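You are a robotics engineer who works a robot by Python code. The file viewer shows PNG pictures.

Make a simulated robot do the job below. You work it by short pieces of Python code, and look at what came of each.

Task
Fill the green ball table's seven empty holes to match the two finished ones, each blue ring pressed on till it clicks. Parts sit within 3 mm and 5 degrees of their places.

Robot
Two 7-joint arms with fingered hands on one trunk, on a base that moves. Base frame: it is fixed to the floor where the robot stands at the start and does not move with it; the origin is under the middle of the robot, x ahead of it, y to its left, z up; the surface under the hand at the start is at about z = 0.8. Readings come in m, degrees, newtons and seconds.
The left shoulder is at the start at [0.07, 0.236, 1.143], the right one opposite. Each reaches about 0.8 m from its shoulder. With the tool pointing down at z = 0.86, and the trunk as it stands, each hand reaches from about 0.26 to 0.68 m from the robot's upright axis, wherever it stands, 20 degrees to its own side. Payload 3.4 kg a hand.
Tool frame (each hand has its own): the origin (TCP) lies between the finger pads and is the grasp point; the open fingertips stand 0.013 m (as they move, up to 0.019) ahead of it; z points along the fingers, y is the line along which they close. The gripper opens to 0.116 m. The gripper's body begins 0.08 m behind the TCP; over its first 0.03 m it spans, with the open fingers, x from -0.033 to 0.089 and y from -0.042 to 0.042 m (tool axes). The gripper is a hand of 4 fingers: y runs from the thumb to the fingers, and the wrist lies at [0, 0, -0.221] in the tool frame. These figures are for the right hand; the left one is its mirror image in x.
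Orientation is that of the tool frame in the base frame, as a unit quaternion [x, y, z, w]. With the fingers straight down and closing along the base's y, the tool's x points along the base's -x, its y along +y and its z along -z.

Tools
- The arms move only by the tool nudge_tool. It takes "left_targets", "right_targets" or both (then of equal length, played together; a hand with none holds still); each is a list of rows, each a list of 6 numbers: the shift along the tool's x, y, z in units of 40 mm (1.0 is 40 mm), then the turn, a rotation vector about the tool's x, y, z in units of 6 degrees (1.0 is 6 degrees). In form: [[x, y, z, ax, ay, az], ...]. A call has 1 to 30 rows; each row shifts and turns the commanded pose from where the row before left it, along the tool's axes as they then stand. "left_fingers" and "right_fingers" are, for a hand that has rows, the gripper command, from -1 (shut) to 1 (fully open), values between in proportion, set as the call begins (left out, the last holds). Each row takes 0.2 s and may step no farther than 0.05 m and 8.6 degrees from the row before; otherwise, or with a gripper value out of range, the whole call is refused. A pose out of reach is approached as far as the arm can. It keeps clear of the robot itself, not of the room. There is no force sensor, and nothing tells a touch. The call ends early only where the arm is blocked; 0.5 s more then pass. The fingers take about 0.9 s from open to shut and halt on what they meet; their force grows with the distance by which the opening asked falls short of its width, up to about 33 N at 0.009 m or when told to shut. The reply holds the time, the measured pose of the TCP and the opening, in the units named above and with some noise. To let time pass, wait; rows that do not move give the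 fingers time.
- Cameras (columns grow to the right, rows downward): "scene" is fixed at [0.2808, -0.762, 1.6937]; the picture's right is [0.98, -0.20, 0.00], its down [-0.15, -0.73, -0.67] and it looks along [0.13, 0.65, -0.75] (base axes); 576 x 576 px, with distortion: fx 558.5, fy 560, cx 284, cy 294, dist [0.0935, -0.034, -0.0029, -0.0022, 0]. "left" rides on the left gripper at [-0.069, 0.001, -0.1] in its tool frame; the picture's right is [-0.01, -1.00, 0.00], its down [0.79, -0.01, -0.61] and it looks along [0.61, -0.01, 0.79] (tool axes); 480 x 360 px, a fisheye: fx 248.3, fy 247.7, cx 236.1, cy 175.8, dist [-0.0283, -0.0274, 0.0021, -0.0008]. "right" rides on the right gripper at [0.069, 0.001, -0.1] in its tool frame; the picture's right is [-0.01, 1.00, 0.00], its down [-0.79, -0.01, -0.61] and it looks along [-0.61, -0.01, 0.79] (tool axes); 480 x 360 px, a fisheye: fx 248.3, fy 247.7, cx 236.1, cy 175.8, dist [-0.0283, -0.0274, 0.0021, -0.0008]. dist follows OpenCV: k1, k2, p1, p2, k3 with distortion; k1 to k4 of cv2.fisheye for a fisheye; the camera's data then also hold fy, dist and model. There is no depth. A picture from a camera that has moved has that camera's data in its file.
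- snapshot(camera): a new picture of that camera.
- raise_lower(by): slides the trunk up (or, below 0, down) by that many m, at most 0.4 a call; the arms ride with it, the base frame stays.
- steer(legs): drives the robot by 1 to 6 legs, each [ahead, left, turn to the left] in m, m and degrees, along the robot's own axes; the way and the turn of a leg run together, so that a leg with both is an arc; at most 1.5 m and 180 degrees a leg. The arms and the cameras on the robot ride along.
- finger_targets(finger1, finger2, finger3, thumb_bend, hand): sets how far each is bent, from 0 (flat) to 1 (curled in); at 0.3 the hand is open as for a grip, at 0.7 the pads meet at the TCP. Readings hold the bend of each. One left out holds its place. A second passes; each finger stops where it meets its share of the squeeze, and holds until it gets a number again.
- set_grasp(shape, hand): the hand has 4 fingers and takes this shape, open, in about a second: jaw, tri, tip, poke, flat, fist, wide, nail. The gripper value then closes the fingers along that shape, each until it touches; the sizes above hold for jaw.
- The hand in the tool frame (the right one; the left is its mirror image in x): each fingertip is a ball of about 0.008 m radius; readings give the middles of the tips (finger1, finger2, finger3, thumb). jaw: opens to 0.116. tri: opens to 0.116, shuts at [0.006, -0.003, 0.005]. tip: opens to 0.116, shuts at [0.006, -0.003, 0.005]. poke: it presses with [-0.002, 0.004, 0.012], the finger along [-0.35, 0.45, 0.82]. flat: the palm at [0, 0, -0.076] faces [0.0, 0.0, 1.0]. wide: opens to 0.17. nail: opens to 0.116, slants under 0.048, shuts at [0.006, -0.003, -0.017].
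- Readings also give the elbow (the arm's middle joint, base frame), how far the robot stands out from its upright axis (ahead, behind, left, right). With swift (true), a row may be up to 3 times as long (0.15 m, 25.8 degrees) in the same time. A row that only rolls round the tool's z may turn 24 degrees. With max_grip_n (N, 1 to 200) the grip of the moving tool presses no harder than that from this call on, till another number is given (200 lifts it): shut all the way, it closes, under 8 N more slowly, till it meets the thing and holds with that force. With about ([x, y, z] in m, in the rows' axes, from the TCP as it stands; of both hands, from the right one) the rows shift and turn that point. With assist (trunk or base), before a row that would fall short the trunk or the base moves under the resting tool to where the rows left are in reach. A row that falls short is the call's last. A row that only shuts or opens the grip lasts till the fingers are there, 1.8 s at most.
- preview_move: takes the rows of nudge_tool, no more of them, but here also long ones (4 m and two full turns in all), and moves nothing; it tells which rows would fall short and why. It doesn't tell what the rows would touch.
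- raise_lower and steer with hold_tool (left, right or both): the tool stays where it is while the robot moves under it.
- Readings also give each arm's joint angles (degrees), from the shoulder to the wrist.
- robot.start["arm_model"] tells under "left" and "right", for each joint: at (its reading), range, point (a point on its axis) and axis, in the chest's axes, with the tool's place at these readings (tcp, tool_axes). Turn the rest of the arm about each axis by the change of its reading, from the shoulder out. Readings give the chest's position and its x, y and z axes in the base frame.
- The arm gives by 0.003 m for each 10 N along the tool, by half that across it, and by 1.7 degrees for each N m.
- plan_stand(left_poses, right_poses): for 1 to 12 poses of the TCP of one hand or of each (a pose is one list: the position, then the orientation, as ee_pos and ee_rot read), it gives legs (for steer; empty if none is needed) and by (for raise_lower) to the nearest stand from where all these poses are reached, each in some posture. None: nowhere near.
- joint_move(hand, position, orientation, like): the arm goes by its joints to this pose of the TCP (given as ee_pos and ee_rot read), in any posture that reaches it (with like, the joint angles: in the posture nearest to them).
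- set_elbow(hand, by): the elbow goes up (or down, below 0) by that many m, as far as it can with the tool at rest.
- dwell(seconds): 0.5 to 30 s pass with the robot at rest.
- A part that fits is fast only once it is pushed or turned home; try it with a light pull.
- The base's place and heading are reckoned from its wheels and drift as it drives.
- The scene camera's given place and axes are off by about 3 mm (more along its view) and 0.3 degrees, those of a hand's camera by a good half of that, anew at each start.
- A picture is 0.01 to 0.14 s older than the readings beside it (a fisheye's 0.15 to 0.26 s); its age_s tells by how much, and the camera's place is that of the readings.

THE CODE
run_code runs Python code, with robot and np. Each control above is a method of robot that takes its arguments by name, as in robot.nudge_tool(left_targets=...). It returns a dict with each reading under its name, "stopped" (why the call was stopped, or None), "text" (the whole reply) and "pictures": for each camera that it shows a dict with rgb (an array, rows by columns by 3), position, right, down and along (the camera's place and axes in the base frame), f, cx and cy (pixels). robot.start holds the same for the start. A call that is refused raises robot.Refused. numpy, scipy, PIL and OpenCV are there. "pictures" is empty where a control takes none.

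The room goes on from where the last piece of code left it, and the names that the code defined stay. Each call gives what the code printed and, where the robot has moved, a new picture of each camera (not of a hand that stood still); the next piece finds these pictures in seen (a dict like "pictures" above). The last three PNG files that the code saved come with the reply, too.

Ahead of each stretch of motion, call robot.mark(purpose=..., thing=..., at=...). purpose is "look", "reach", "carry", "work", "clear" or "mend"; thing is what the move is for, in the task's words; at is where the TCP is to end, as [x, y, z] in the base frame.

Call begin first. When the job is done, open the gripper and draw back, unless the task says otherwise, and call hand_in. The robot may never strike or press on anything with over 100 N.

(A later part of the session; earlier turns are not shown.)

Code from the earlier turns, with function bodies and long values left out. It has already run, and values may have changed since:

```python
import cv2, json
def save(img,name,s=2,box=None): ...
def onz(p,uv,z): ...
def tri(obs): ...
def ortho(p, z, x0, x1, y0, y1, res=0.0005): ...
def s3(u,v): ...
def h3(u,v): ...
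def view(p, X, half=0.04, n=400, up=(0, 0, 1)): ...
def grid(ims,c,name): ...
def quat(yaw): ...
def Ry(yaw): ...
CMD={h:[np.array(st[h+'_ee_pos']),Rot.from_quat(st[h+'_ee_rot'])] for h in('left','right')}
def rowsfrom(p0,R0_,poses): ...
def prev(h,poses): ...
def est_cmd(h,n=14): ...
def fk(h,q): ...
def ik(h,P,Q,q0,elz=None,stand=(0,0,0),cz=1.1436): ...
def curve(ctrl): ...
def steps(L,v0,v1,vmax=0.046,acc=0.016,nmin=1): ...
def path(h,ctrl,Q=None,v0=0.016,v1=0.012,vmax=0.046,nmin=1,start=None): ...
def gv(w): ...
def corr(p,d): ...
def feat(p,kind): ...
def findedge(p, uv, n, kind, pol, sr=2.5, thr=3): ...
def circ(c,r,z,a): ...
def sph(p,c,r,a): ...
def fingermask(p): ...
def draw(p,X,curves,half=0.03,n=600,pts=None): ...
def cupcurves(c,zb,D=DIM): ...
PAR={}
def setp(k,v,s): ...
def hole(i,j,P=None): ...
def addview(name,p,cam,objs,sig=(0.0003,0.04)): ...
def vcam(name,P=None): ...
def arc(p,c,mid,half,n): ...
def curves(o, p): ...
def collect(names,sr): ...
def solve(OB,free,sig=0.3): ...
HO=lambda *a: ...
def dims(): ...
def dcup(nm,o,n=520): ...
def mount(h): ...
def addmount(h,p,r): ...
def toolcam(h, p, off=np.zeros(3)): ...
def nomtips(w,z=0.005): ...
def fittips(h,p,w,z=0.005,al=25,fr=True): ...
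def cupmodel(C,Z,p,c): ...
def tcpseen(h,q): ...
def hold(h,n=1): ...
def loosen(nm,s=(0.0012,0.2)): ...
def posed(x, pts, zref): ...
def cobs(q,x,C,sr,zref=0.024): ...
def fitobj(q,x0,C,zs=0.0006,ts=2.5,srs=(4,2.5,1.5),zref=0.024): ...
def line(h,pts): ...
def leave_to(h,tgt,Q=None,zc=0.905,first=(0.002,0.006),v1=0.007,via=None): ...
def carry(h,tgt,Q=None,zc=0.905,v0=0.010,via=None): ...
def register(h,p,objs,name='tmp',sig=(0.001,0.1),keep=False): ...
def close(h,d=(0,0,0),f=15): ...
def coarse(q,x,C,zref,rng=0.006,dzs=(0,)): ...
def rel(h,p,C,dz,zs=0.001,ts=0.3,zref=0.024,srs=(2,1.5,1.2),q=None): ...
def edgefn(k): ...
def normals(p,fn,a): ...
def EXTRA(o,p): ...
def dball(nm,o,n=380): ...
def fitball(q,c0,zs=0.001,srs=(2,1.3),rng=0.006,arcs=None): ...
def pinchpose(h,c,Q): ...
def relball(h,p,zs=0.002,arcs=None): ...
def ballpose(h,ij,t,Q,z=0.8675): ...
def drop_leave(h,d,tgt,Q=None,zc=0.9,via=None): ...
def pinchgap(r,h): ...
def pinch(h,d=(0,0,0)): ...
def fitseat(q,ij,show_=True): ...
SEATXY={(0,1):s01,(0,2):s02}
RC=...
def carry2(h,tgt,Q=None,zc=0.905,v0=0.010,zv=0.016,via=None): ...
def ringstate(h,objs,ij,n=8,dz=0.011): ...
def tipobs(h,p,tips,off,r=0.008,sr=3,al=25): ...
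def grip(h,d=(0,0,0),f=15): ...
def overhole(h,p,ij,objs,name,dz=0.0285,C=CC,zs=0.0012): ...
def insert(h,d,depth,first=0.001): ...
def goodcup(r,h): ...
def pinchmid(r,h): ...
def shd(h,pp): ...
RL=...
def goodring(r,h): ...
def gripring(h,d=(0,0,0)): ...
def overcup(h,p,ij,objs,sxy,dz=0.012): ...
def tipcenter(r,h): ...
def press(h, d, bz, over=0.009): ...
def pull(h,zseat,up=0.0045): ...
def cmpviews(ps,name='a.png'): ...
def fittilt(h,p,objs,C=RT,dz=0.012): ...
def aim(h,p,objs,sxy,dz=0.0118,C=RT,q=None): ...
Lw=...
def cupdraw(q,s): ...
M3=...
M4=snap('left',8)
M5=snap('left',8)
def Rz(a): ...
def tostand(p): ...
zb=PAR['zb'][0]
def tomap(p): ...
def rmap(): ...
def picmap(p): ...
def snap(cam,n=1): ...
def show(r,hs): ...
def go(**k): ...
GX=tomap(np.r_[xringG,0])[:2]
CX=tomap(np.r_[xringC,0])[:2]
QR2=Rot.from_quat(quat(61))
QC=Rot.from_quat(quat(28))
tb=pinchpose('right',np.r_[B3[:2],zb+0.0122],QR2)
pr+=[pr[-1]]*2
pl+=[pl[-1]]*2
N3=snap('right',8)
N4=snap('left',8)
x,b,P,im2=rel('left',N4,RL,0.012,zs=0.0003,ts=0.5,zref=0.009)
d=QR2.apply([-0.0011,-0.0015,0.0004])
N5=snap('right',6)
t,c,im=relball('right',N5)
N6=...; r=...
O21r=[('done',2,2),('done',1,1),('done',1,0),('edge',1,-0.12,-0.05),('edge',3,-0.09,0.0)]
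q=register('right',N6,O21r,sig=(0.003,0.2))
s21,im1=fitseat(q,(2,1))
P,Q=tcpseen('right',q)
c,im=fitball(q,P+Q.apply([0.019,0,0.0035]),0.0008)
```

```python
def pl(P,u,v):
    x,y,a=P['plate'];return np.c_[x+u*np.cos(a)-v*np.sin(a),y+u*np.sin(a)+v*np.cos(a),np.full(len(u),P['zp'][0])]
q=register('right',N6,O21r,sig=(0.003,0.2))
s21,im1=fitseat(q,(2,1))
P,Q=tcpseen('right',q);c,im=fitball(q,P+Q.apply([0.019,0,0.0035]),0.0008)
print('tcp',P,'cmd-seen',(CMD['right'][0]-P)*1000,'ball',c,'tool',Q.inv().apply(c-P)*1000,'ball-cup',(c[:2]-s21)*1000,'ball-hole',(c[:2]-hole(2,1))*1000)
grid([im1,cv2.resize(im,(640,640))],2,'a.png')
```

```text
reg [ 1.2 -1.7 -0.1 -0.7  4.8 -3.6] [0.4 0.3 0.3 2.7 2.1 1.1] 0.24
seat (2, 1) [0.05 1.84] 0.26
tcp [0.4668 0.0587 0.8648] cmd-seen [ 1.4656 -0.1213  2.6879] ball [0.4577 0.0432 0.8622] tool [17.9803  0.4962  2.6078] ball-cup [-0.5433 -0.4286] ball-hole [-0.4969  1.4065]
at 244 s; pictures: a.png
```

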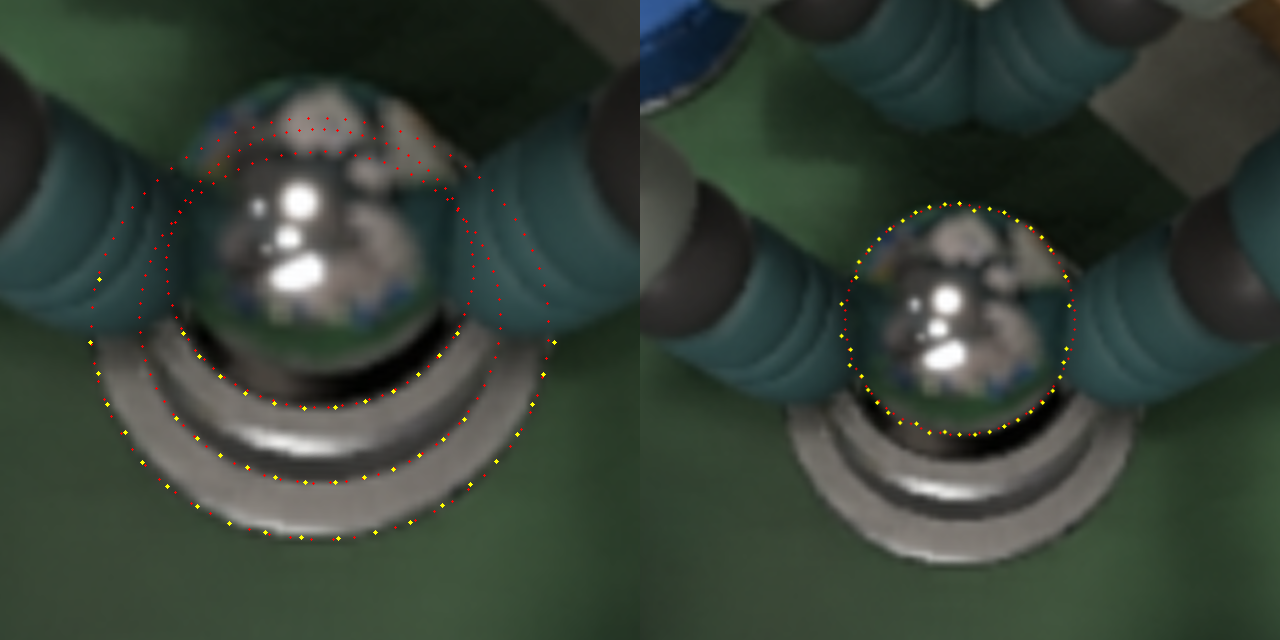

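```python
SEATXY[(2,1)]=s21.copy()
tb4=pinchpose('right',np.r_[PAR['ball4'][:2],zb+0.0122],QR2)+[0.0016,0.0009,-0.0002]
ppr=drop_leave('right',[0,0,0],tb4,QR2,zc=0.897);ppr+=[ppr[-1]]
dl=QC.apply([-0.003,0.002,0]);dl[2]=0
ppl=[(CMD['left'][0]+dl,CMD['left'][1])]
print(len(ppr),shd('right',ppr));print(np.array([x[0] for x in ppr]).round(3))
robot.mark(purpose='reach',thing='ball',at=[float(v) for v in tb4])
r=go(right=ppr,left=ppl,rw=0.040,lw=0,max_grip_n=20)
N7=snap('right',8);N8=snap('left',8);print(tipcenter(r,'left'))
t,c,im=relball('right',N7);qq=corr(N8,PAR['left']);_,x,b,im2=aim('left',N8,None,CX,dz=0.0108,q=qq)
grid([cv2.resize(im,(640,640)),im2],2,'a.png')
```

```text
17 (np.float64(0.374), np.float64(0.492))
[[ 0.468  0.059  0.868]
 [ 0.468  0.059  0.868]
 [ 0.468  0.059  0.876]
 [ 0.478  0.047  0.886]
 [ 0.501  0.02   0.892]
 [ 0.53  -0.014  0.895]
 [ 0.559 -0.048  0.897]
 [ 0.589 -0.083  0.897]
 [ 0.618 -0.117  0.897]
 [ 0.648 -0.152  0.895]
 [ 0.677 -0.186  0.892]
 [ 0.705 -0.219  0.882]
 [ 0.709 -0.223  0.846]
 [ 0.709 -0.223  0.825]
 [ 0.709 -0.223  0.819]
 [ 0.709 -0.223  0.819]
 [ 0.709 -0.223  0.819]]
left t 248.1 pos [0.4967 0.4787 0.8147] err mm [ 1.6 -0.6  0.1] rot [-0.11 -0.03 -0.03] w 0.0235 stop None
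   tips [[-19.5, 19.4, 3.5], [19.8, 20.5, 4.5], [18.6, -19.4, 4.2], [-18.7, -17.2, 4.1]] q [65.4, 58.7, -92.3, 76.5, -97.6, 64.3, -58.0] chest z 1.243
right t 248.1 pos [ 0.7086 -0.2217  0.8175] err mm [-0.1  1.7 -1.4] rot [0.  0.  0.1] w 0.0403 stop None
   tips [[19.4, 27.8, 5.9], [-18.7, 28.6, 3.9], [-18.7, -28.3, 5.7], [17.1, -27.3, 5.6]] q [65.7, 53.7, -91.1, 77.3, -100.1, 66.6, 70.7] chest z 1.243
[0.0009 0.0013 0.0271]
ball in tool mm [19.3 -0.4  2.8] world [ 0.7002 -0.2386  0.8157]
tcp [0.4966 0.4783 0.8146] tool [-1.3  0.6 10.8] tilt [-0.8  0.1] bot-cup [2.81 3.05] over plate -36.6 e 0.49
at 248 s; pictures: scene, right, left, a.png
```

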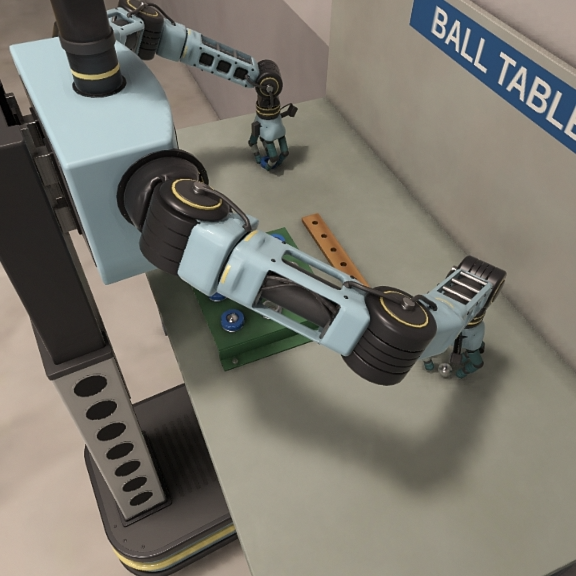

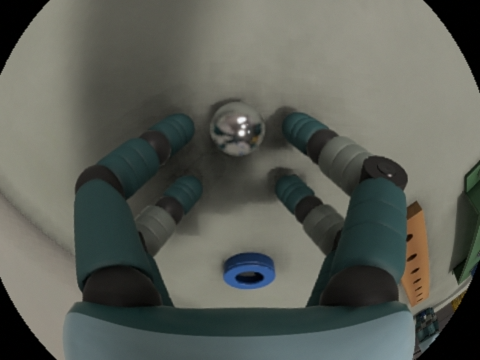

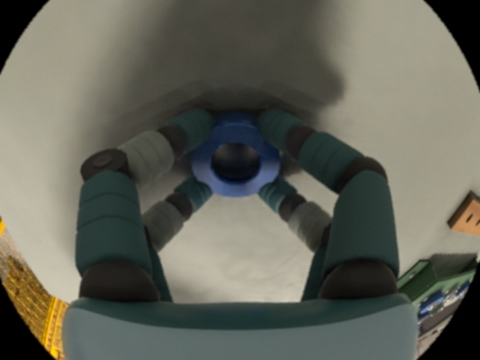

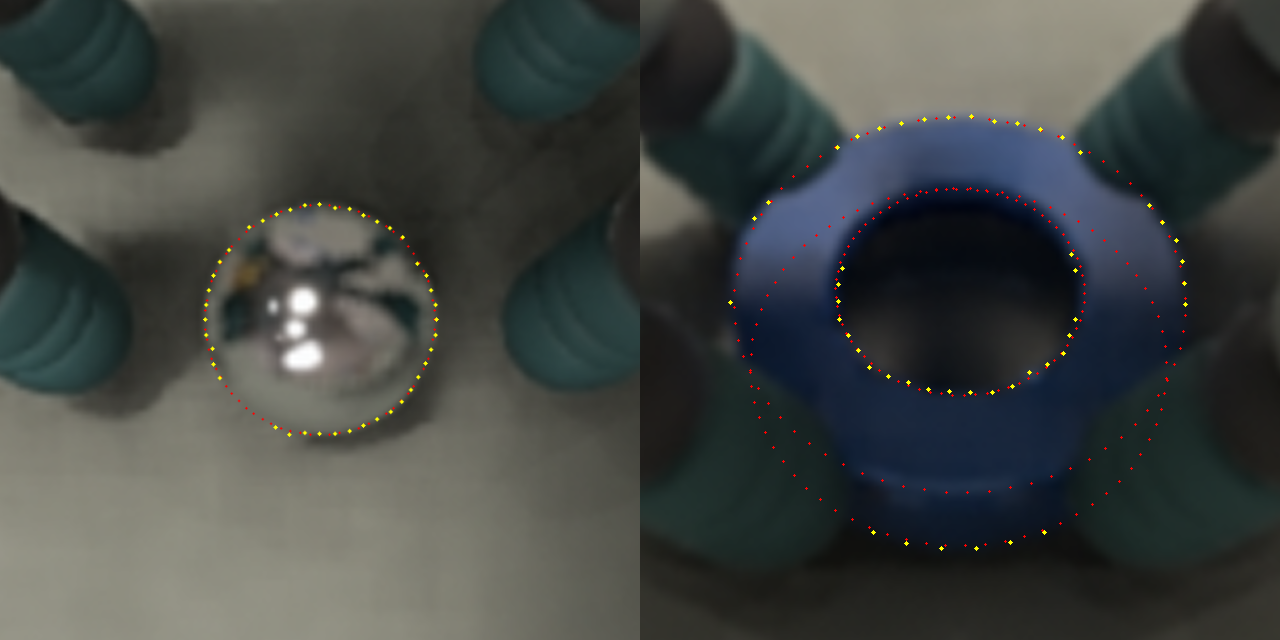

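```python
sxy=SEATXY[(2,1)]*0.7+hole(2,1)*0.3
tcv=tipcenter(r,'left')
t=np.r_[sxy+[0.0008,0.0008]-QC.apply([-0.0012,0.0006,0])[:2],0.8695]
pp=carry2('left',t,QC,zc=0.893);print(len(pp),shd('left',pp));print(np.array([x[0] for x in pp]).round(4))
robot.mark(purpose='carry',thing='blue ring',at=[float(v) for v in t])
r=go(left=pp);print(tipcenter(r,'left'))
N9=snap('left',8)
```

```text
16 (np.float64(0.361), np.float64(0.489))
[[0.495  0.4782 0.8241]
 [0.4939 0.4655 0.8451]
 [0.491  0.431  0.8653]
 [0.4874 0.3886 0.8771]
 [0.4838 0.3452 0.8838]
 [0.4801 0.3013 0.8877]
 [0.4764 0.2574 0.8896]
 [0.4727 0.2134 0.8908]
 [0.469  0.1695 0.8919]
 [0.4653 0.1255 0.8928]
 [0.4616 0.0815 0.8931]
 [0.4586 0.0462 0.8919]
 [0.4583 0.0428 0.8743]
 [0.4583 0.0428 0.8695]
 [0.4583 0.0428 0.8695]
 [0.4583 0.0428 0.8695]]
left t 252.9 pos [0.4585 0.0413 0.8712] err mm [ 0.2 -1.4  1.7] rot [ 0.   -0.   -0.03] w 0.0226 stop None
   tips [[-18.4, 18.2, 4.1], [18.9, 19.0, 4.3], [18.6, -19.4, 4.2], [-18.7, -17.2, 4.1]] q [66.7, 15.7, -95.8, 105.9, -115.2, 84.9, 14.7] chest z 1.2427
[0.0008 0.0001 0.0263]
at 253 s; pictures: scene, left
```

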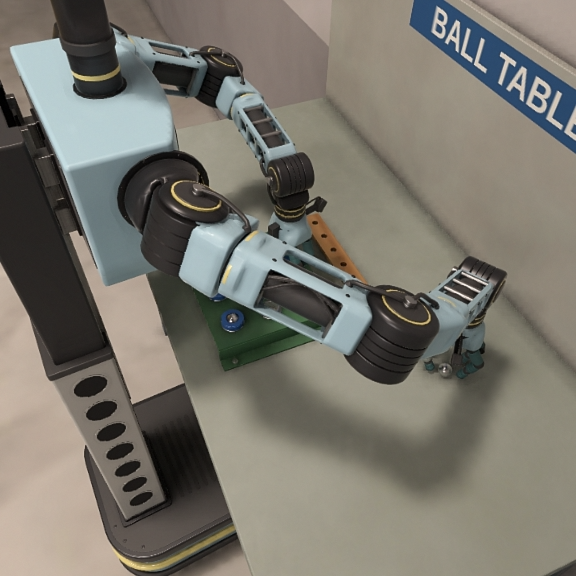

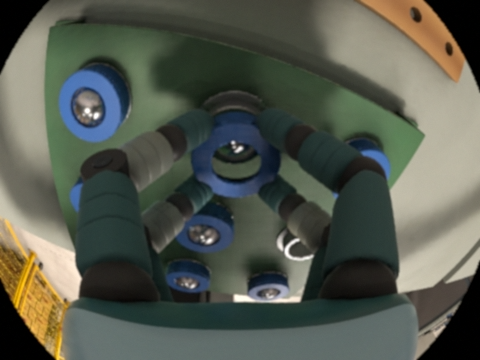

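```python
O21=[('done',2,0),('edge',1,-0.125,0.125),('edge',3,-0.02,0.115),('edge',2,0.06,0.115),('done',0,1),('done',0,2)]
q=register('left',N9,O21,sig=(0.003,0.1))
q,x,b,im=aim('left',N9,O21,SEATXY[(2,1)],dz=0.0105,q=q)
print('cmd-seen',(CMD['left'][0]-tcpseen('left',q)[0])*1000)
grid([im,cupdraw(q,SEATXY[(2,1)])],2,'a.png')
cmpviews([Lw,M3,N9],'b.png')
```

```text
reg [-0.1  2.4  3.6 -0.8  0.4  0.3] [0.3 0.2 0.1 1.  1.4 0.8] 0.25
tcp [0.454  0.0387 0.8698] tool [-1.4  0.2 10.5] tilt [0.1 0.1] bot-cup [-3.1  -4.02] over plate 18.9 e 0.44
cmd-seen [ 4.27    4.0425 -0.279 ]
at 253 s; pictures: a.png, b.png
```

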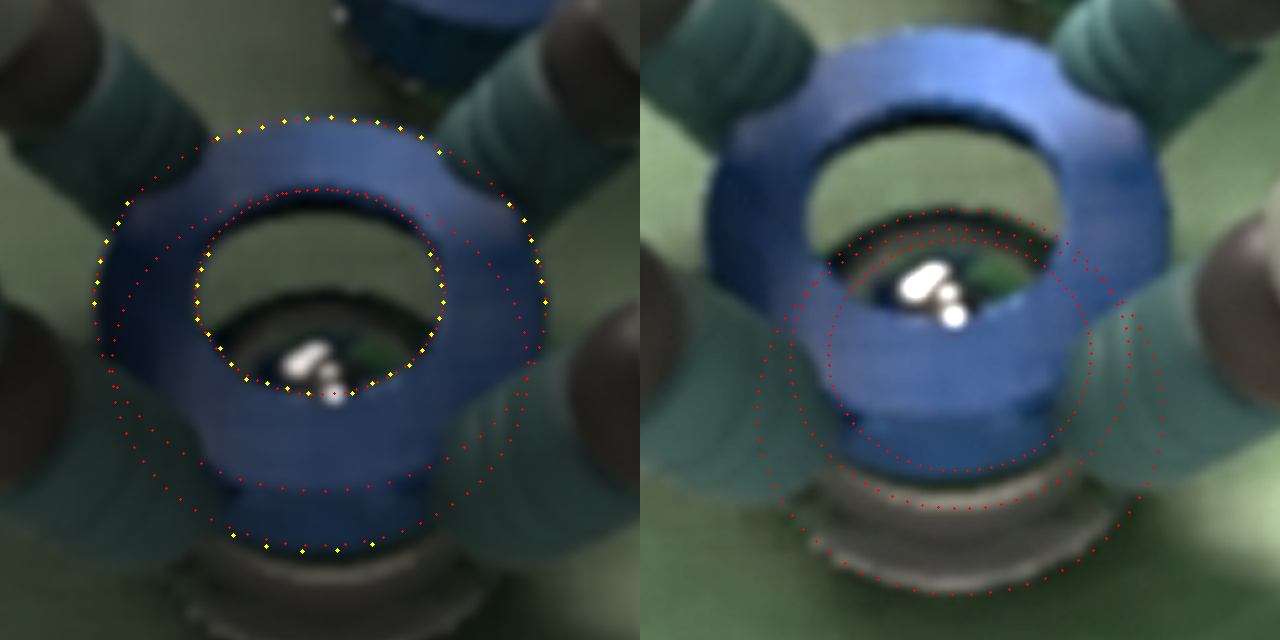

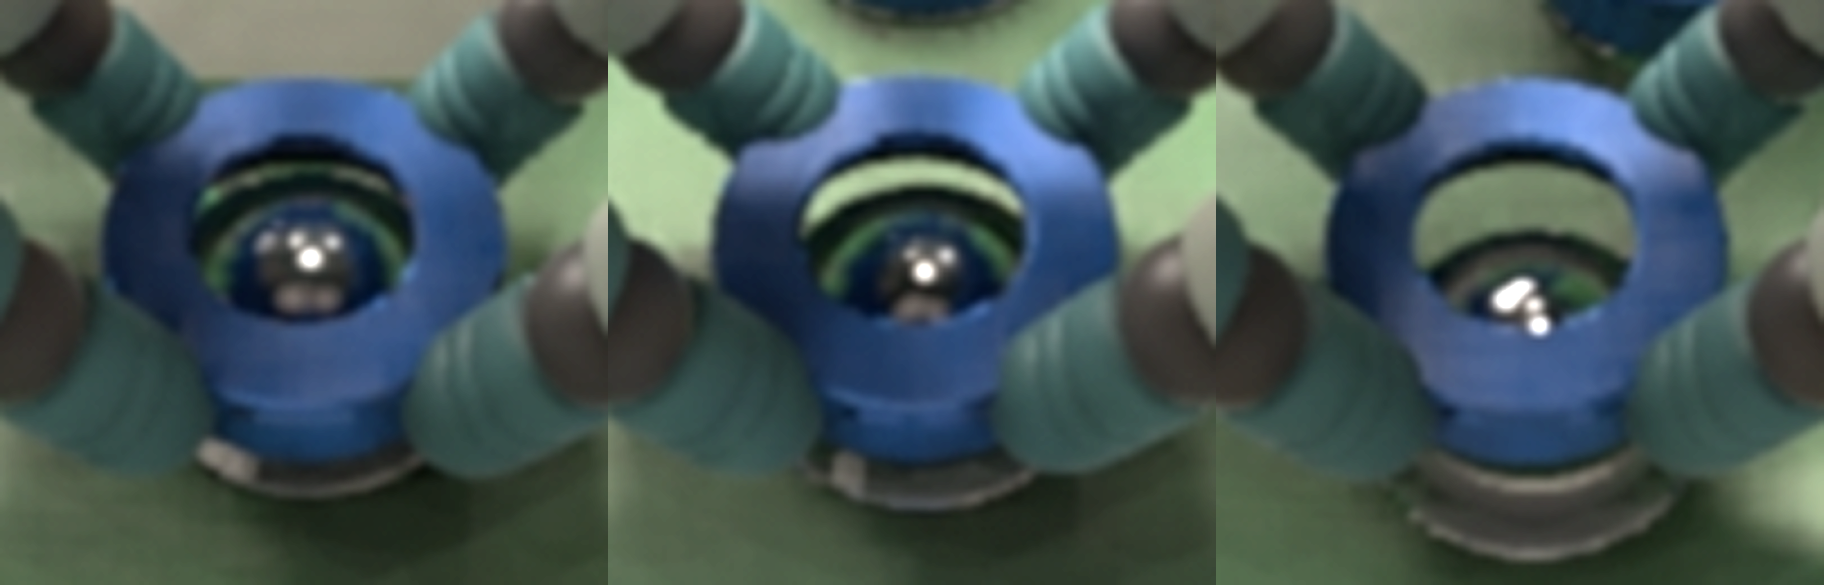

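```python
p=CMD['left'][0].copy();P2=p+[0.0040,0.0038,0]
robot.mark(purpose='carry',thing='blue ring',at=[float(P2[0]),float(P2[1]),0.8668])
r=go(left=line('left',[np.r_[(p*0.3+P2*0.7)[:2],0.8688],np.r_[P2[:2],0.8675]]+[np.r_[P2[:2],0.8668]]*3))
N10=snap('left',8);q=register('left',N10,O21,sig=(0.003,0.1))
q,x,b,im=aim('left',N10,O21,SEATXY[(2,1)],dz=0.0105,q=q)
print('cmd-seen',(CMD['left'][0]-tcpseen('left',q)[0])*1000, Rz(-28).apply(np.r_[b[:2]-SEATXY[(2,1)],0])*1000)
grid([im,cupdraw(q,SEATXY[(2,1)])],2,'a.png')
cmpviews([Lw,M3,N10],'b.png')
```

```text
left t 254.6 pos [0.4637 0.0456 0.8679] err mm [ 1.4 -1.   1.1] rot [ 0.   -0.   -0.03] w 0.0227 stop None
   tips [[-18.4, 18.2, 4.1], [18.9, 19.0, 4.3], [18.6, -19.4, 4.2], [-18.7, -17.2, 4.1]] q [66.6, 16.1, -95.9, 105.0, -115.2, 84.3, 13.5] chest z 1.2427
reg [ 0.4  2.5  2.1  0.1  0.8 -0.9] [0.3 0.2 0.1 1.1 1.4 0.8] 0.28
tcp [0.4591 0.0426 0.8674] tool [-1.4  0.2 10.5] tilt [-0.   0.5] bot-cup [ 1.92 -0.15] over plate 16.5 e 0.44
cmd-seen [ 3.2142  3.9662 -0.5916] [ 1.6255 -1.0381  0.    ]
at 255 s; pictures: scene, left, a.png, b.png
```

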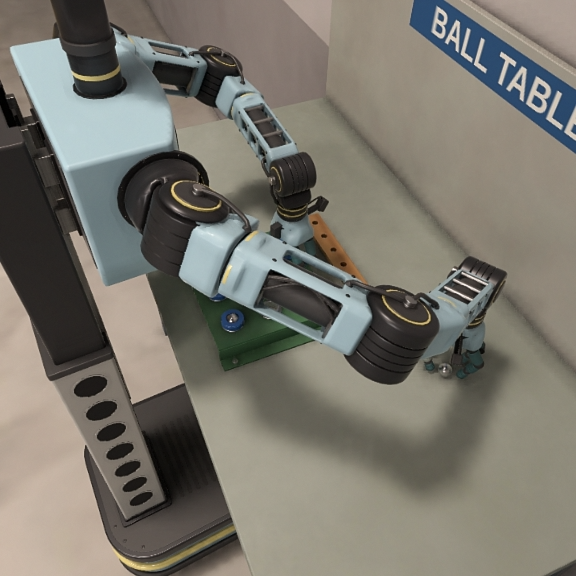

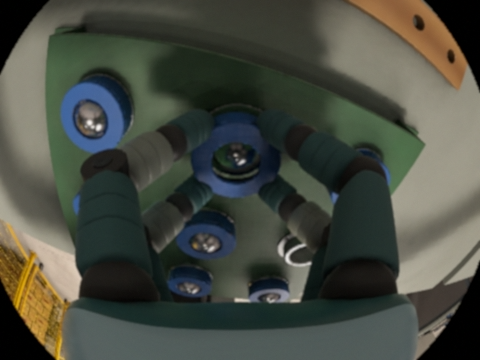

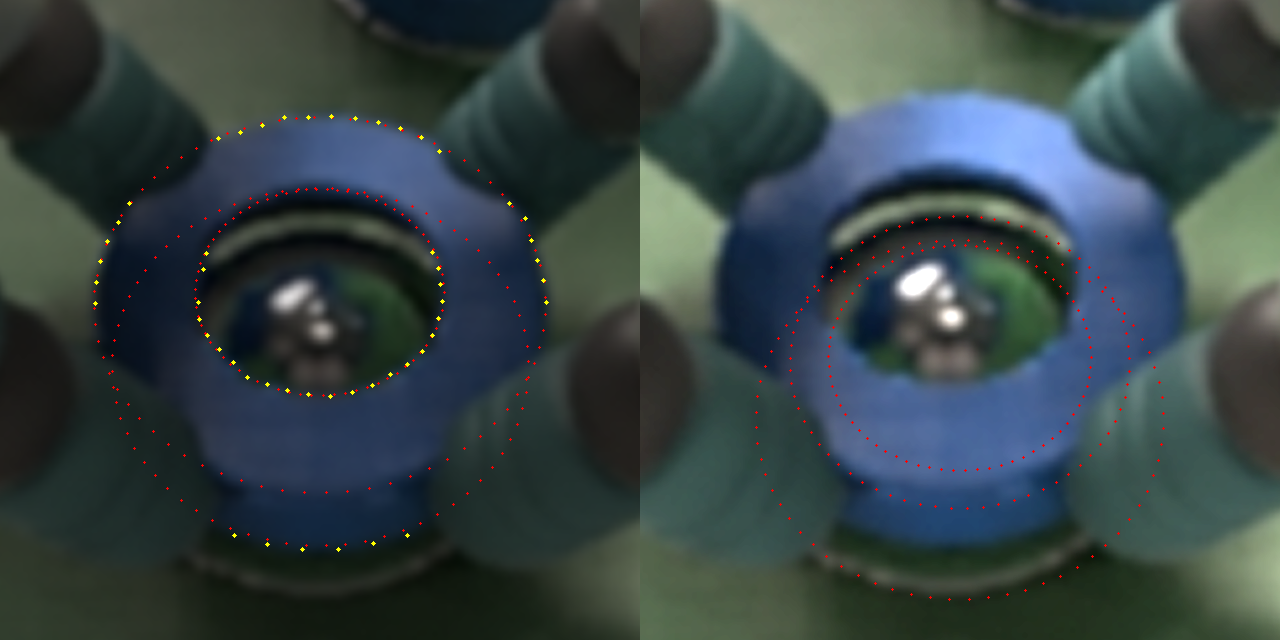

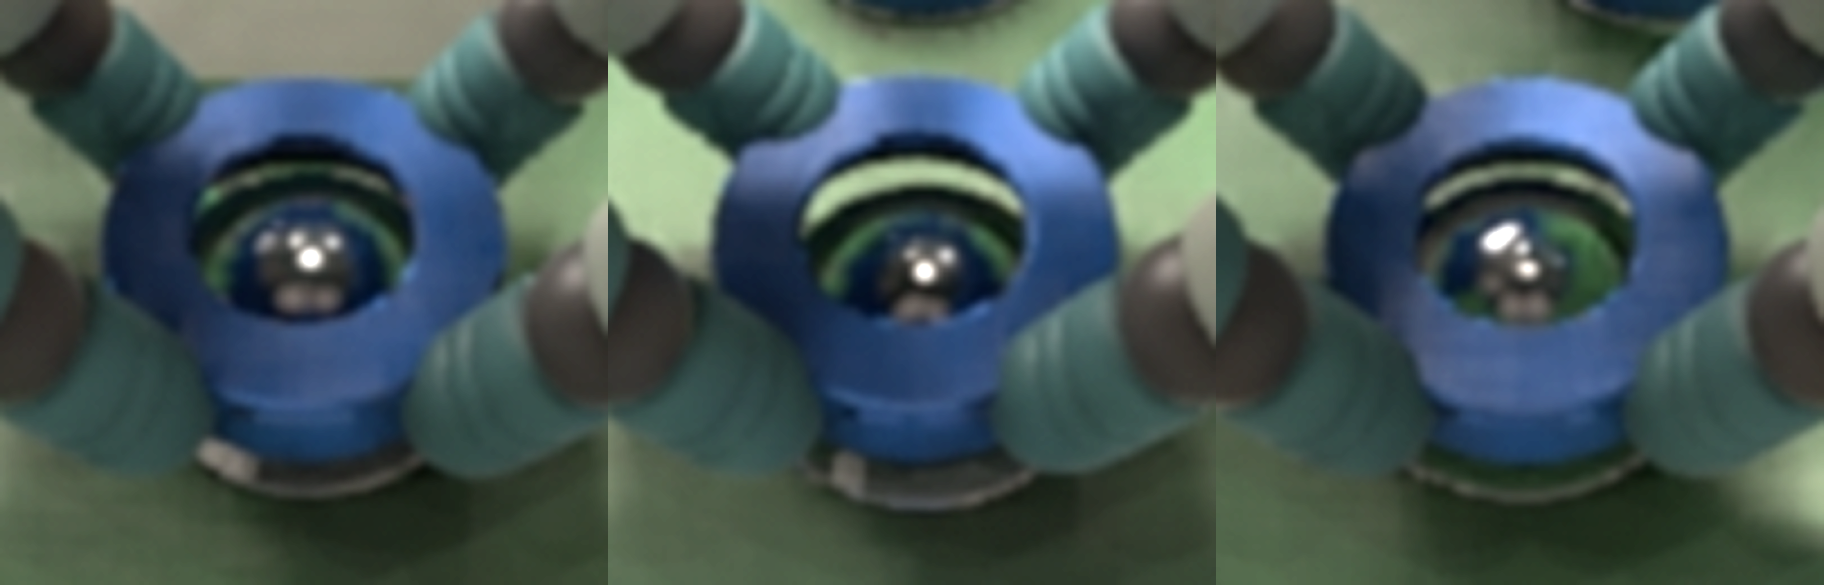

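```python
p=CMD['left'][0].copy();P2=p+Rz(28).apply([-0.00085,0.0001,0])
robot.mark(purpose='carry',thing='blue ring',at=[float(P2[0]),float(P2[1]),0.8602])
r=go(left=line('left',[np.r_[P2[:2],z] for z in(0.8663,0.8652,0.8633,0.8615,0.8602,0.8602,0.8602)]))
N11=snap('left',8);q=register('left',N11,O21,sig=(0.003,0.1));q,x,b,im=aim('left',N11,O21,SEATXY[(2,1)],dz=0.0105,q=q)
cmpviews([N10,N11,M4],'b.png')
```

```text
left t 256.7 pos [0.4623 0.0457 0.8613] err mm [ 0.8 -0.6  1.1] rot [-0.11 -0.03 -0.03] w 0.0229 stop None
   tips [[-18.4, 18.2, 4.1], [18.9, 19.0, 4.3], [18.6, -19.4, 4.2], [-18.7, -17.2, 4.1]] q [66.1, 16.1, -96.4, 104.6, -115.8, 83.6, 13.4] chest z 1.2427
reg [ 1.   3.5  1.8  0.4  0.3 -0.9] [0.3 0.2 0.1 1.1 1.4 0.9] 0.18
tcp [0.4584 0.0425 0.8611] tool [-1.5  0.2 10.5] tilt [0.4 1.1] bot-cup [ 1.37 -0.22] over plate 10.3 e 0.37
at 257 s; pictures: scene, left, b.png
```

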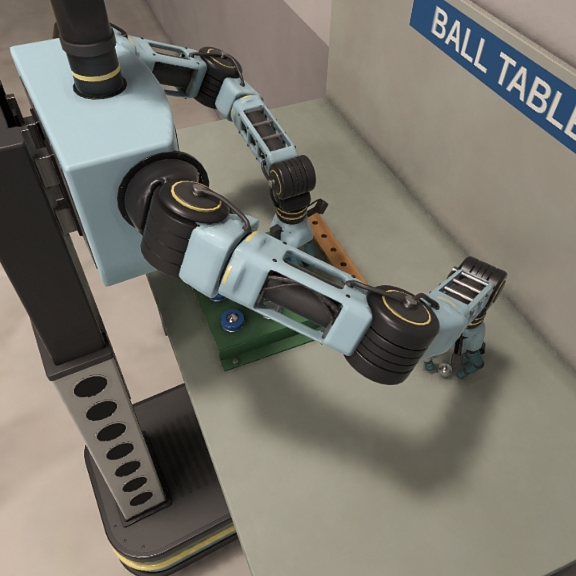

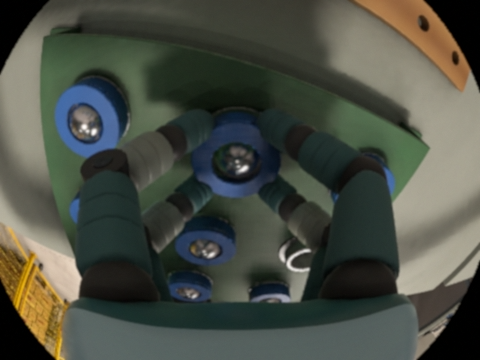

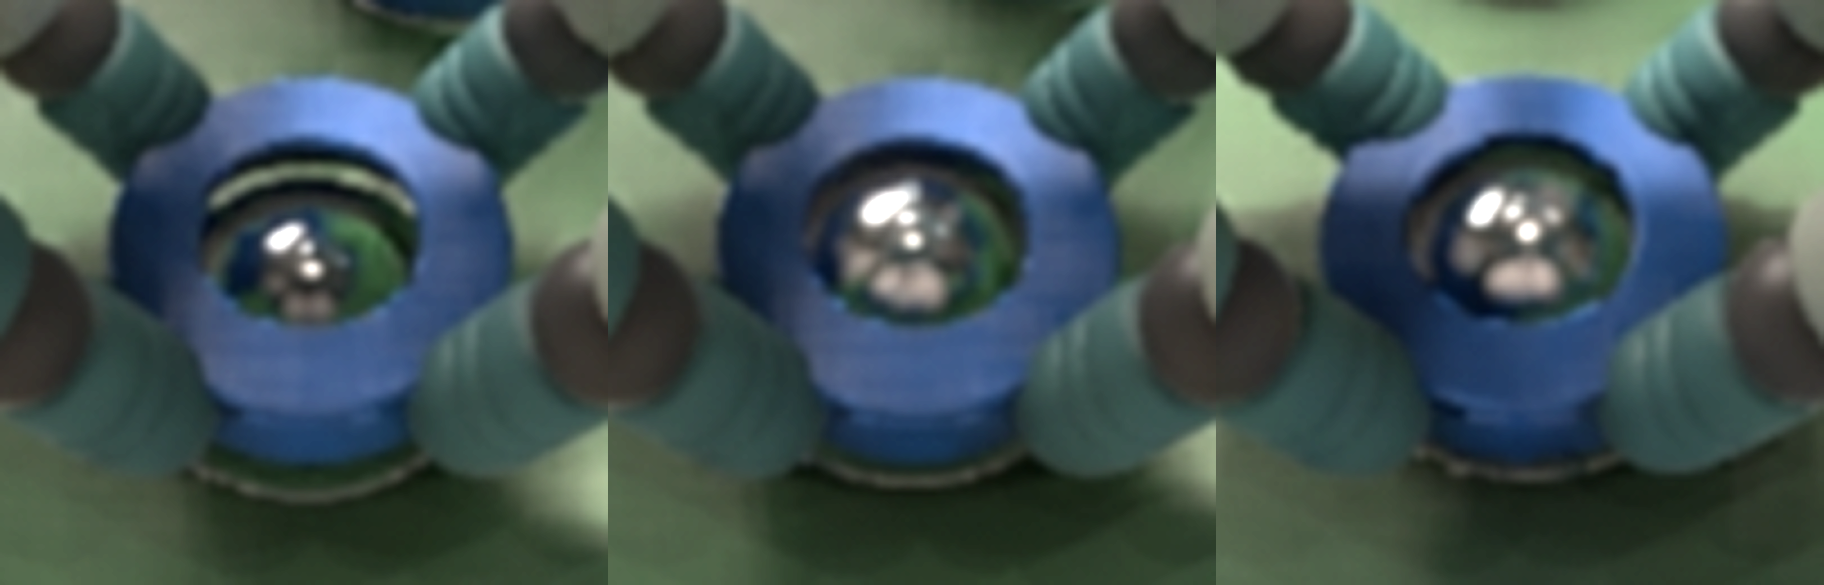

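```python
p=CMD['left'][0].copy()
robot.mark(purpose='work',thing='blue ring',at=[float(v) for v in np.r_[p[:2],0.855]])
r=go(left=line('left',[np.r_[p[:2],z] for z in(0.8575,0.8545,0.8515,0.8485,0.8465,0.8465,0.8465)]))
N12=snap('left',8);q=register('left',N12,O21,sig=(0.003,0.1));q,x,b,im=aim('left',N12,O21,SEATXY[(2,1)],dz=0.0096,q=q)
if b[2]-PAR['zp'][0]<0.006 and np.abs(np.degrees(x[3:])).max()<4:
    robot.mark(purpose='work',thing='blue ring',at=[float(p[0]),float(p[1]),0.859])
    r=pull('left',0.8545)
    N13=snap('left',8);q=register('left',N13,O21,sig=(0.003,0.1));q,x,b,im=aim('left',N13,O21,SEATXY[(2,1)],dz=0.0105,q=q)
    cmpviews([N11,N12,N13],'b.png')
else: cmpviews([N11,N12,M5],'b.png')
```

```text
left t 258.3 pos [0.4619 0.0446 0.8552] err mm [ 0.4 -1.7  8.7] rot [-0.31 -0.2  -0.03] w 0.0248 stop None
   tips [[-19.4, 18.1, 2.6], [18.9, 19.0, 4.3], [18.7, -17.8, 3.8], [-20.2, -16.3, 3.1]] q [65.5, 15.8, -96.9, 103.6, -116.5, 82.7, 13.0] chest z 1.2421
reg [ 0.4  3.1  0.6  0.6  0.9 -1.9] [0.4 0.2 0.1 1.3 1.5 0.9] 0.16
tcp [0.4588 0.0421 0.8551] tool [-1.1  0.3  9.6] tilt [0.2 1.6] bot-cup [ 1.36 -0.74] over plate 5.1 e 0.46
left t 259.4 pos [0.462  0.0455 0.8583] err mm [ 0.5 -0.8 -0.7] rot [-0.03  0.11  0.09] w 0.0244 stop None
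   tips [[-19.4, 18.1, 2.6], [18.9, 19.0, 4.3], [19.4, -19.1, 4.2], [-20.2, -16.3, 3.1]] q [65.9, 15.9, -96.6, 104.2, -116.0, 83.4, 13.3] chest z 1.2407
reg [ 0.8  2.   2.9  0.1  0.3 -2. ] [0.3 0.2 0.1 1.1 1.4 0.9] 0.18
tcp [0.4585 0.0421 0.8576] tool [-1.2  0.1 10.5] tilt [0.2 0.4] bot-cup [ 1.19 -0.87] over plate 6.7 e 0.58
at 259 s; pictures: scene, b.png
```

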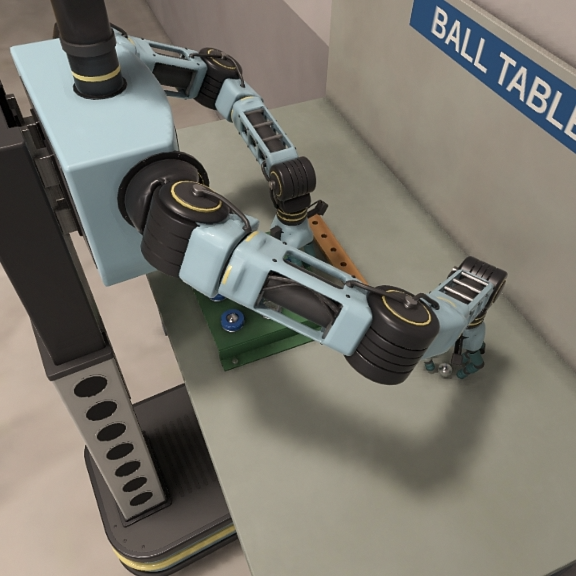

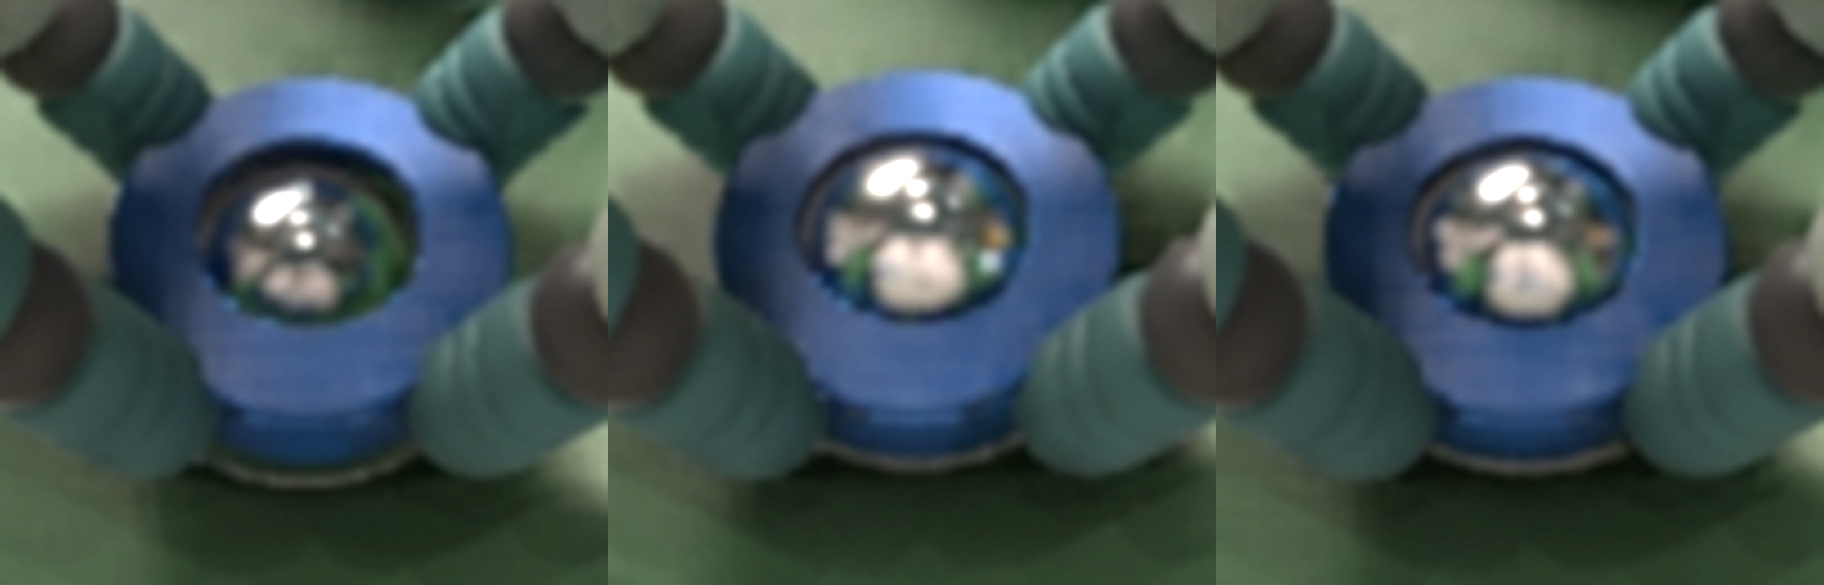

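```python
p=CMD['left'][0].copy()
robot.mark(purpose='work',thing='blue ring',at=[float(p[0]),float(p[1]),0.8535])
r=go(left=line('left',[np.r_[p[:2],z] for z in(0.8562,0.8535)]),right=hold('right',2),rw=0,max_grip_n=12)
tW=np.array([0.47,0.27,0.95])
p0,R0=CMD['left'];pre=hold('left',2)+[(p0+[0,0,dz],R0) for dz in(0.002,0.007)]
pp=pre+path('left',[np.r_[p0[:2],0.90],np.r_[(p0[:2]*0.6+tW[:2]*0.4),0.925],tW],QC,v0=0.018,v1=0.016,start=pre[-1])
print(len(pp),shd('left',pp));print(np.array([x[0] for x in pp]).round(3))
robot.mark(purpose='clear',thing='blue ring',at=[float(v) for v in tW])
r=go(left=pp,lw=0.046);show(r,['right']);print(pinchgap(r,'right'),pinchmid(r,'right'))
N14=snap('right',6);t,c,im=relball('right',N14);save(im,'b.png',1)
```

```text
left t 261.4 pos [0.4613 0.0449 0.8556] err mm [-0.2 -1.4  2.1] rot [-0.11 -0.03  0.09] w 0.024 stop None
   tips [[-19.2, 19.0, 3.8], [18.9, 19.0, 4.3], [19.4, -19.1, 4.2], [-20.2, -16.7, 4.2]] q [65.7, 15.8, -96.8, 103.7, -116.2, 83.0, 13.1] chest z 1.242
right t 261.4 pos [ 0.7097 -0.2228  0.8184] err mm [ 1.   0.6 -0.5] rot [0.1  0.06 0.1 ] w 0.016 stop None
   tips [[18.9, 18.3, 4.0], [-19.3, 7.6, 3.7], [-18.3, -5.0, 4.0], [17.5, -18.6, 4.3]] q [67.6, 53.5, -93.8, 77.2, -98.8, 65.8, 70.9] chest z 1.242
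12 (np.float64(0.343), np.float64(0.403))
[[0.461 0.046 0.854]
 [0.461 0.046 0.854]
 [0.461 0.046 0.856]
 [0.461 0.046 0.86 ]
 [0.462 0.048 0.877]
 [0.462 0.066 0.901]
 [0.464 0.105 0.916]
 [0.465 0.145 0.925]
 [0.467 0.186 0.934]
 [0.468 0.227 0.942]
 [0.469 0.256 0.947]
 [0.47  0.27  0.95 ]]
left t 265.1 pos [0.4686 0.2681 0.9498] err mm [-1.4 -1.9 -0.2] rot [-0.11 -0.03  0.09] w 0.0465 stop None
   tips [[-18.7, 31.0, 5.0], [18.4, 31.7, 3.2], [18.2, -31.0, 4.0], [-19.0, -30.7, 5.3]] q [75.9, 56.9, -87.7, 119.0, -101.4, 85.2, -15.4] chest z 1.2432
right t 265.1 pos [ 0.7089 -0.2226  0.8175] err mm [ 0.2  0.8 -1.4] rot [0.04 0.16 0.1 ] w 0.0143 stop None
   tips [[18.9, 18.3, 4.0], [-18.7, 5.9, 3.7], [-18.5, -4.3, 3.9], [19.0, -18.0, 4.2]] q [67.5, 53.5, -93.9, 77.1, -98.8, 65.6, 70.9] chest z 1.2432
0.0363 [0.019  0.0002 0.0041]
ball in tool mm [17.9 -0.2  2.6] world [ 0.6997 -0.2378  0.8145]
at 265 s; pictures: scene, right, left, b.png
```

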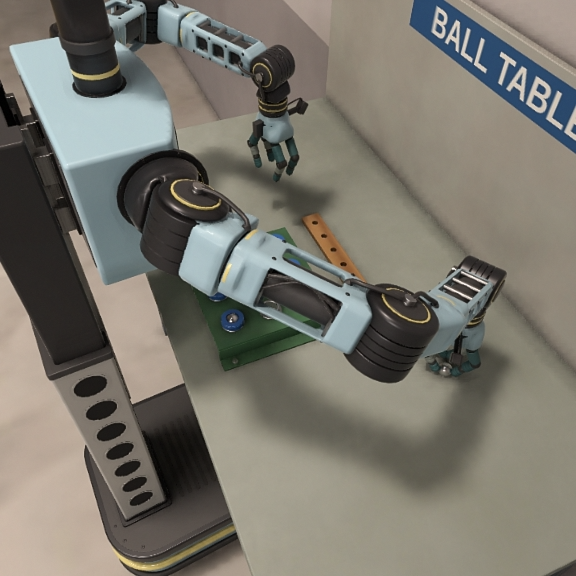

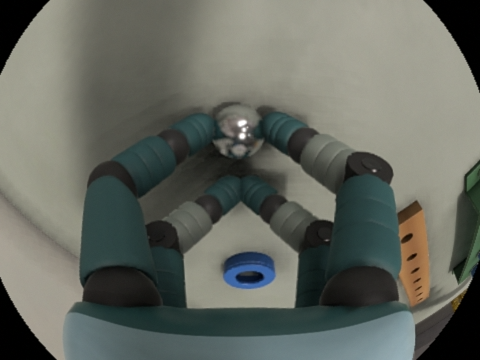

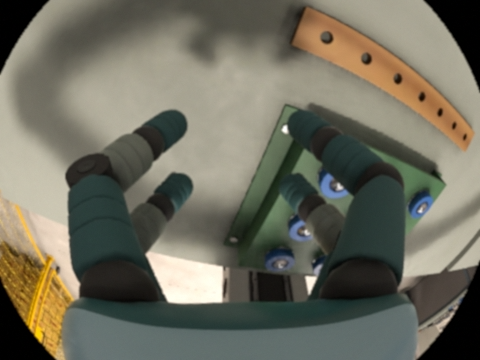

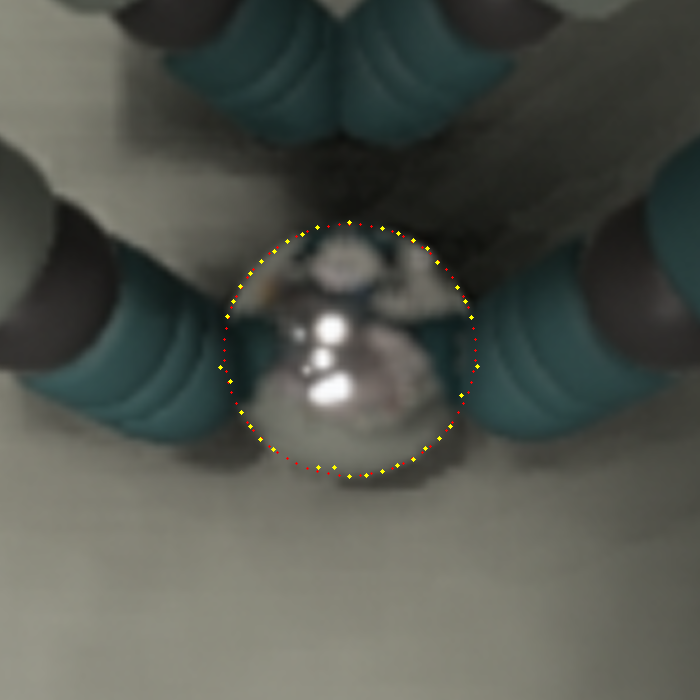

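```python
s12=np.array(SEATXY[(1,2)])
tg=np.r_[s12+[0.0014,0.0003],0.8685]-QR2.apply([0.018,0,0])
pp=carry('right',tg,QR2,zc=0.897,v0=0.008);pp+=[pp[-1]];print(len(pp),shd('right',pp),tg);print(np.array([x[0] for x in pp]).round(3))
robot.mark(purpose='carry',thing='ball',at=[float(v) for v in tg])
r=go(right=pp)
N15=snap('right',8)
```

```text
14 (np.float64(0.286), np.float64(0.488)) [ 0.4077 -0.0405  0.8685]
[[ 0.708 -0.223  0.826]
 [ 0.7   -0.218  0.847]
 [ 0.675 -0.203  0.87 ]
 [ 0.639 -0.181  0.883]
 [ 0.602 -0.158  0.89 ]
 [ 0.564 -0.136  0.893]
 [ 0.527 -0.113  0.894]
 [ 0.489 -0.09   0.894]
 [ 0.452 -0.067  0.891]
 [ 0.422 -0.049  0.884]
 [ 0.409 -0.041  0.873]
 [ 0.408 -0.041  0.868]
 [ 0.408 -0.041  0.868]
 [ 0.408 -0.041  0.868]]
right t 268.8 pos [ 0.409  -0.042   0.8685] err mm [ 1.3 -1.5  0. ] rot [0.04 0.16 0.1 ] w 0.0142 stop None
   tips [[19.0, 17.3, 4.2], [-18.7, 5.9, 3.7], [-18.5, -4.3, 3.9], [19.0, -18.0, 4.2]] q [62.8, 40.0, -100.1, 132.8, -124.3, 84.8, 141.2] chest z 1.2417
at 269 s; pictures: scene, right
```

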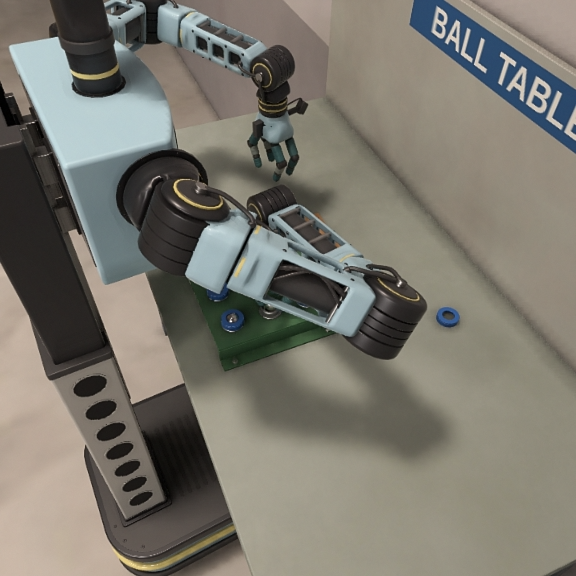

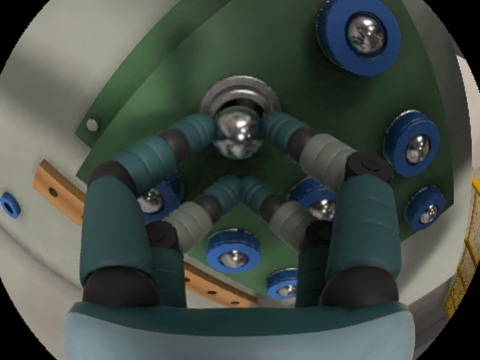

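```python
O12=[('done',0,2),('done',0,1),('done',0,0),('done',2,1),('edge',0,-0.08,0.02),('edge',2,-0.03,0.04),('edge',2,0.085,0.115)]
q=register('right',N15,O12,sig=(0.003,0.15))
s12n,im1=fitseat(q,(1,2))
P,Q=tcpseen('right',q);c,im=fitball(q,P+Q.apply([0.018,0,0.003]),0.0008)
print('tcp',P,'cmd-seen',(CMD['right'][0]-P)*1000,'ball',c,'tool',Q.inv().apply(c-P)*1000,'ball-cup',(c[:2]-s12n)*1000)
grid([im1,cv2.resize(im,(640,640))],2,'a.png')
```

```text
reg [ 0.4 -0.3 -1.7  2.3  2.5 -1.4] [0.3 0.4 0.1 1.6 1.2 1. ] 0.2
seat (1, 2) [0.52 0.97] 0.24
tcp [ 0.4062 -0.0426  0.8685] cmd-seen [1.4895 2.1031 0.0482] ball [ 0.3981 -0.0581  0.8658] tool [17.4979 -0.358   2.7551] ball-cup [ 0.8583 -1.6913]
at 269 s; pictures: a.png
```

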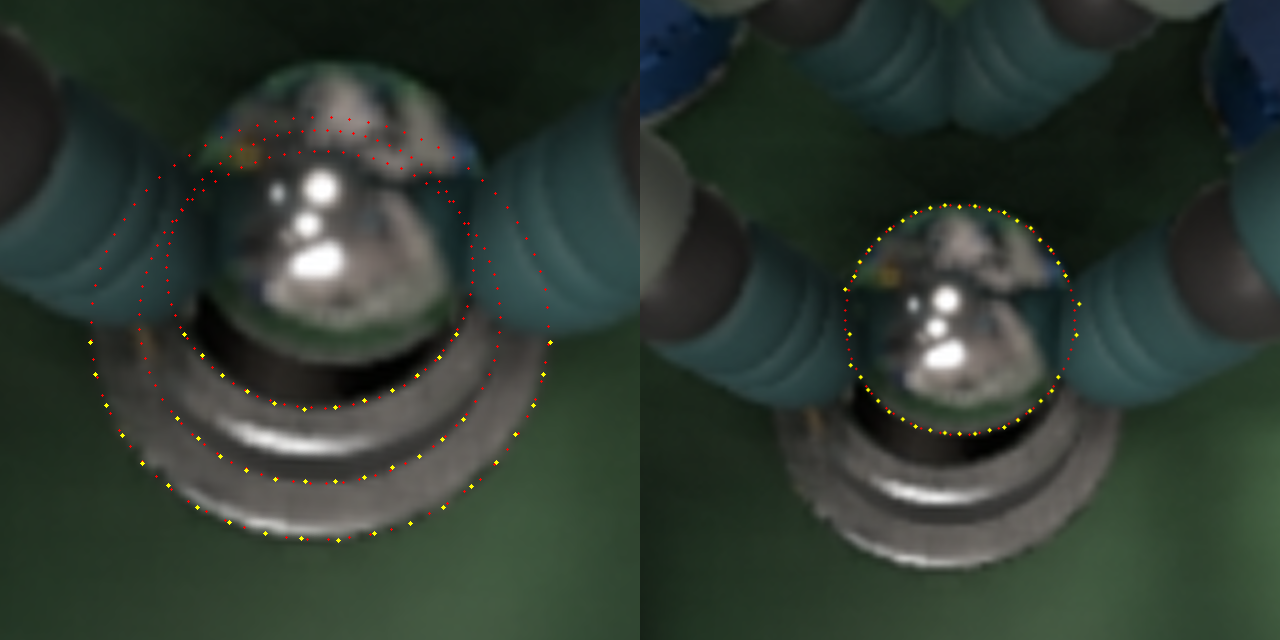

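```python
SEATXY[(1,2)]=(s12n+s12)/2
tG=np.r_[GX+[0.0018,0.0003],0.8155]+QR2.apply([0.001,0,0])
ppr=drop_leave('right',[-0.0007,0.0014,-0.0015],tG,QR2,zc=0.9);ppr+=[ppr[-1]]
print(len(ppr),shd('right',ppr));print(np.array([x[0] for x in ppr]).round(3))
```

```text
17 (np.float64(0.288), np.float64(0.553))
[[ 0.407 -0.039  0.867]
 [ 0.407 -0.039  0.867]
 [ 0.407 -0.039  0.875]
 [ 0.421 -0.042  0.887]
 [ 0.454 -0.049  0.894]
 [ 0.498 -0.059  0.898]
 [ 0.542 -0.068  0.9  ]
 [ 0.585 -0.078  0.9  ]
 [ 0.629 -0.087  0.9  ]
 [ 0.673 -0.097  0.898]
 [ 0.717 -0.106  0.894]
 [ 0.757 -0.115  0.88 ]
 [ 0.758 -0.115  0.843]
 [ 0.758 -0.115  0.821]
 [ 0.758 -0.115  0.816]
 [ 0.758 -0.115  0.816]
 [ 0.758 -0.115  0.816]]
at 269 s; pictures: none, as the robot has not moved
```

```python
robot.mark(purpose='reach',thing='blue ring',at=[float(v) for v in tG])
r=go(right=ppr,rw=0.045)
N16=snap('right',8);x,b,P,im=rel('right',N16,RC,0.0122,zs=0.0003,ts=0.5,zref=0.009);save(im,'a.png',1)
Sd=snap('scene',6);save(np.clip(view(corr(Sd,PAR['scene']),np.r_[hole(1,2),0.855],0.12,800)[0]*1.3,0,255).astype(np.uint8),'b.png',1)
```

```text
right t 272.3 pos [ 0.7589 -0.1167  0.815 ] err mm [ 0.7 -1.5 -0.5] rot [0.04 0.16 0.1 ] w 0.0441 stop None
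   tips [[19.4, 31.3, 4.2], [-18.7, 30.9, 5.2], [-19.2, -29.0, 4.1], [17.7, -30.1, 5.3]] q [67.6, 28.4, -88.9, 50.0, -99.2, 70.0, 67.9] chest z 1.2414
rel mm [ -1.1   0.6 -12.7] tool [ 0.   1.2 12.7] tilt [0.1 0.2] world [ 0.7586 -0.1147  0.802 ] e 0.3
at 272 s; pictures: scene, right, a.png, b.png
```

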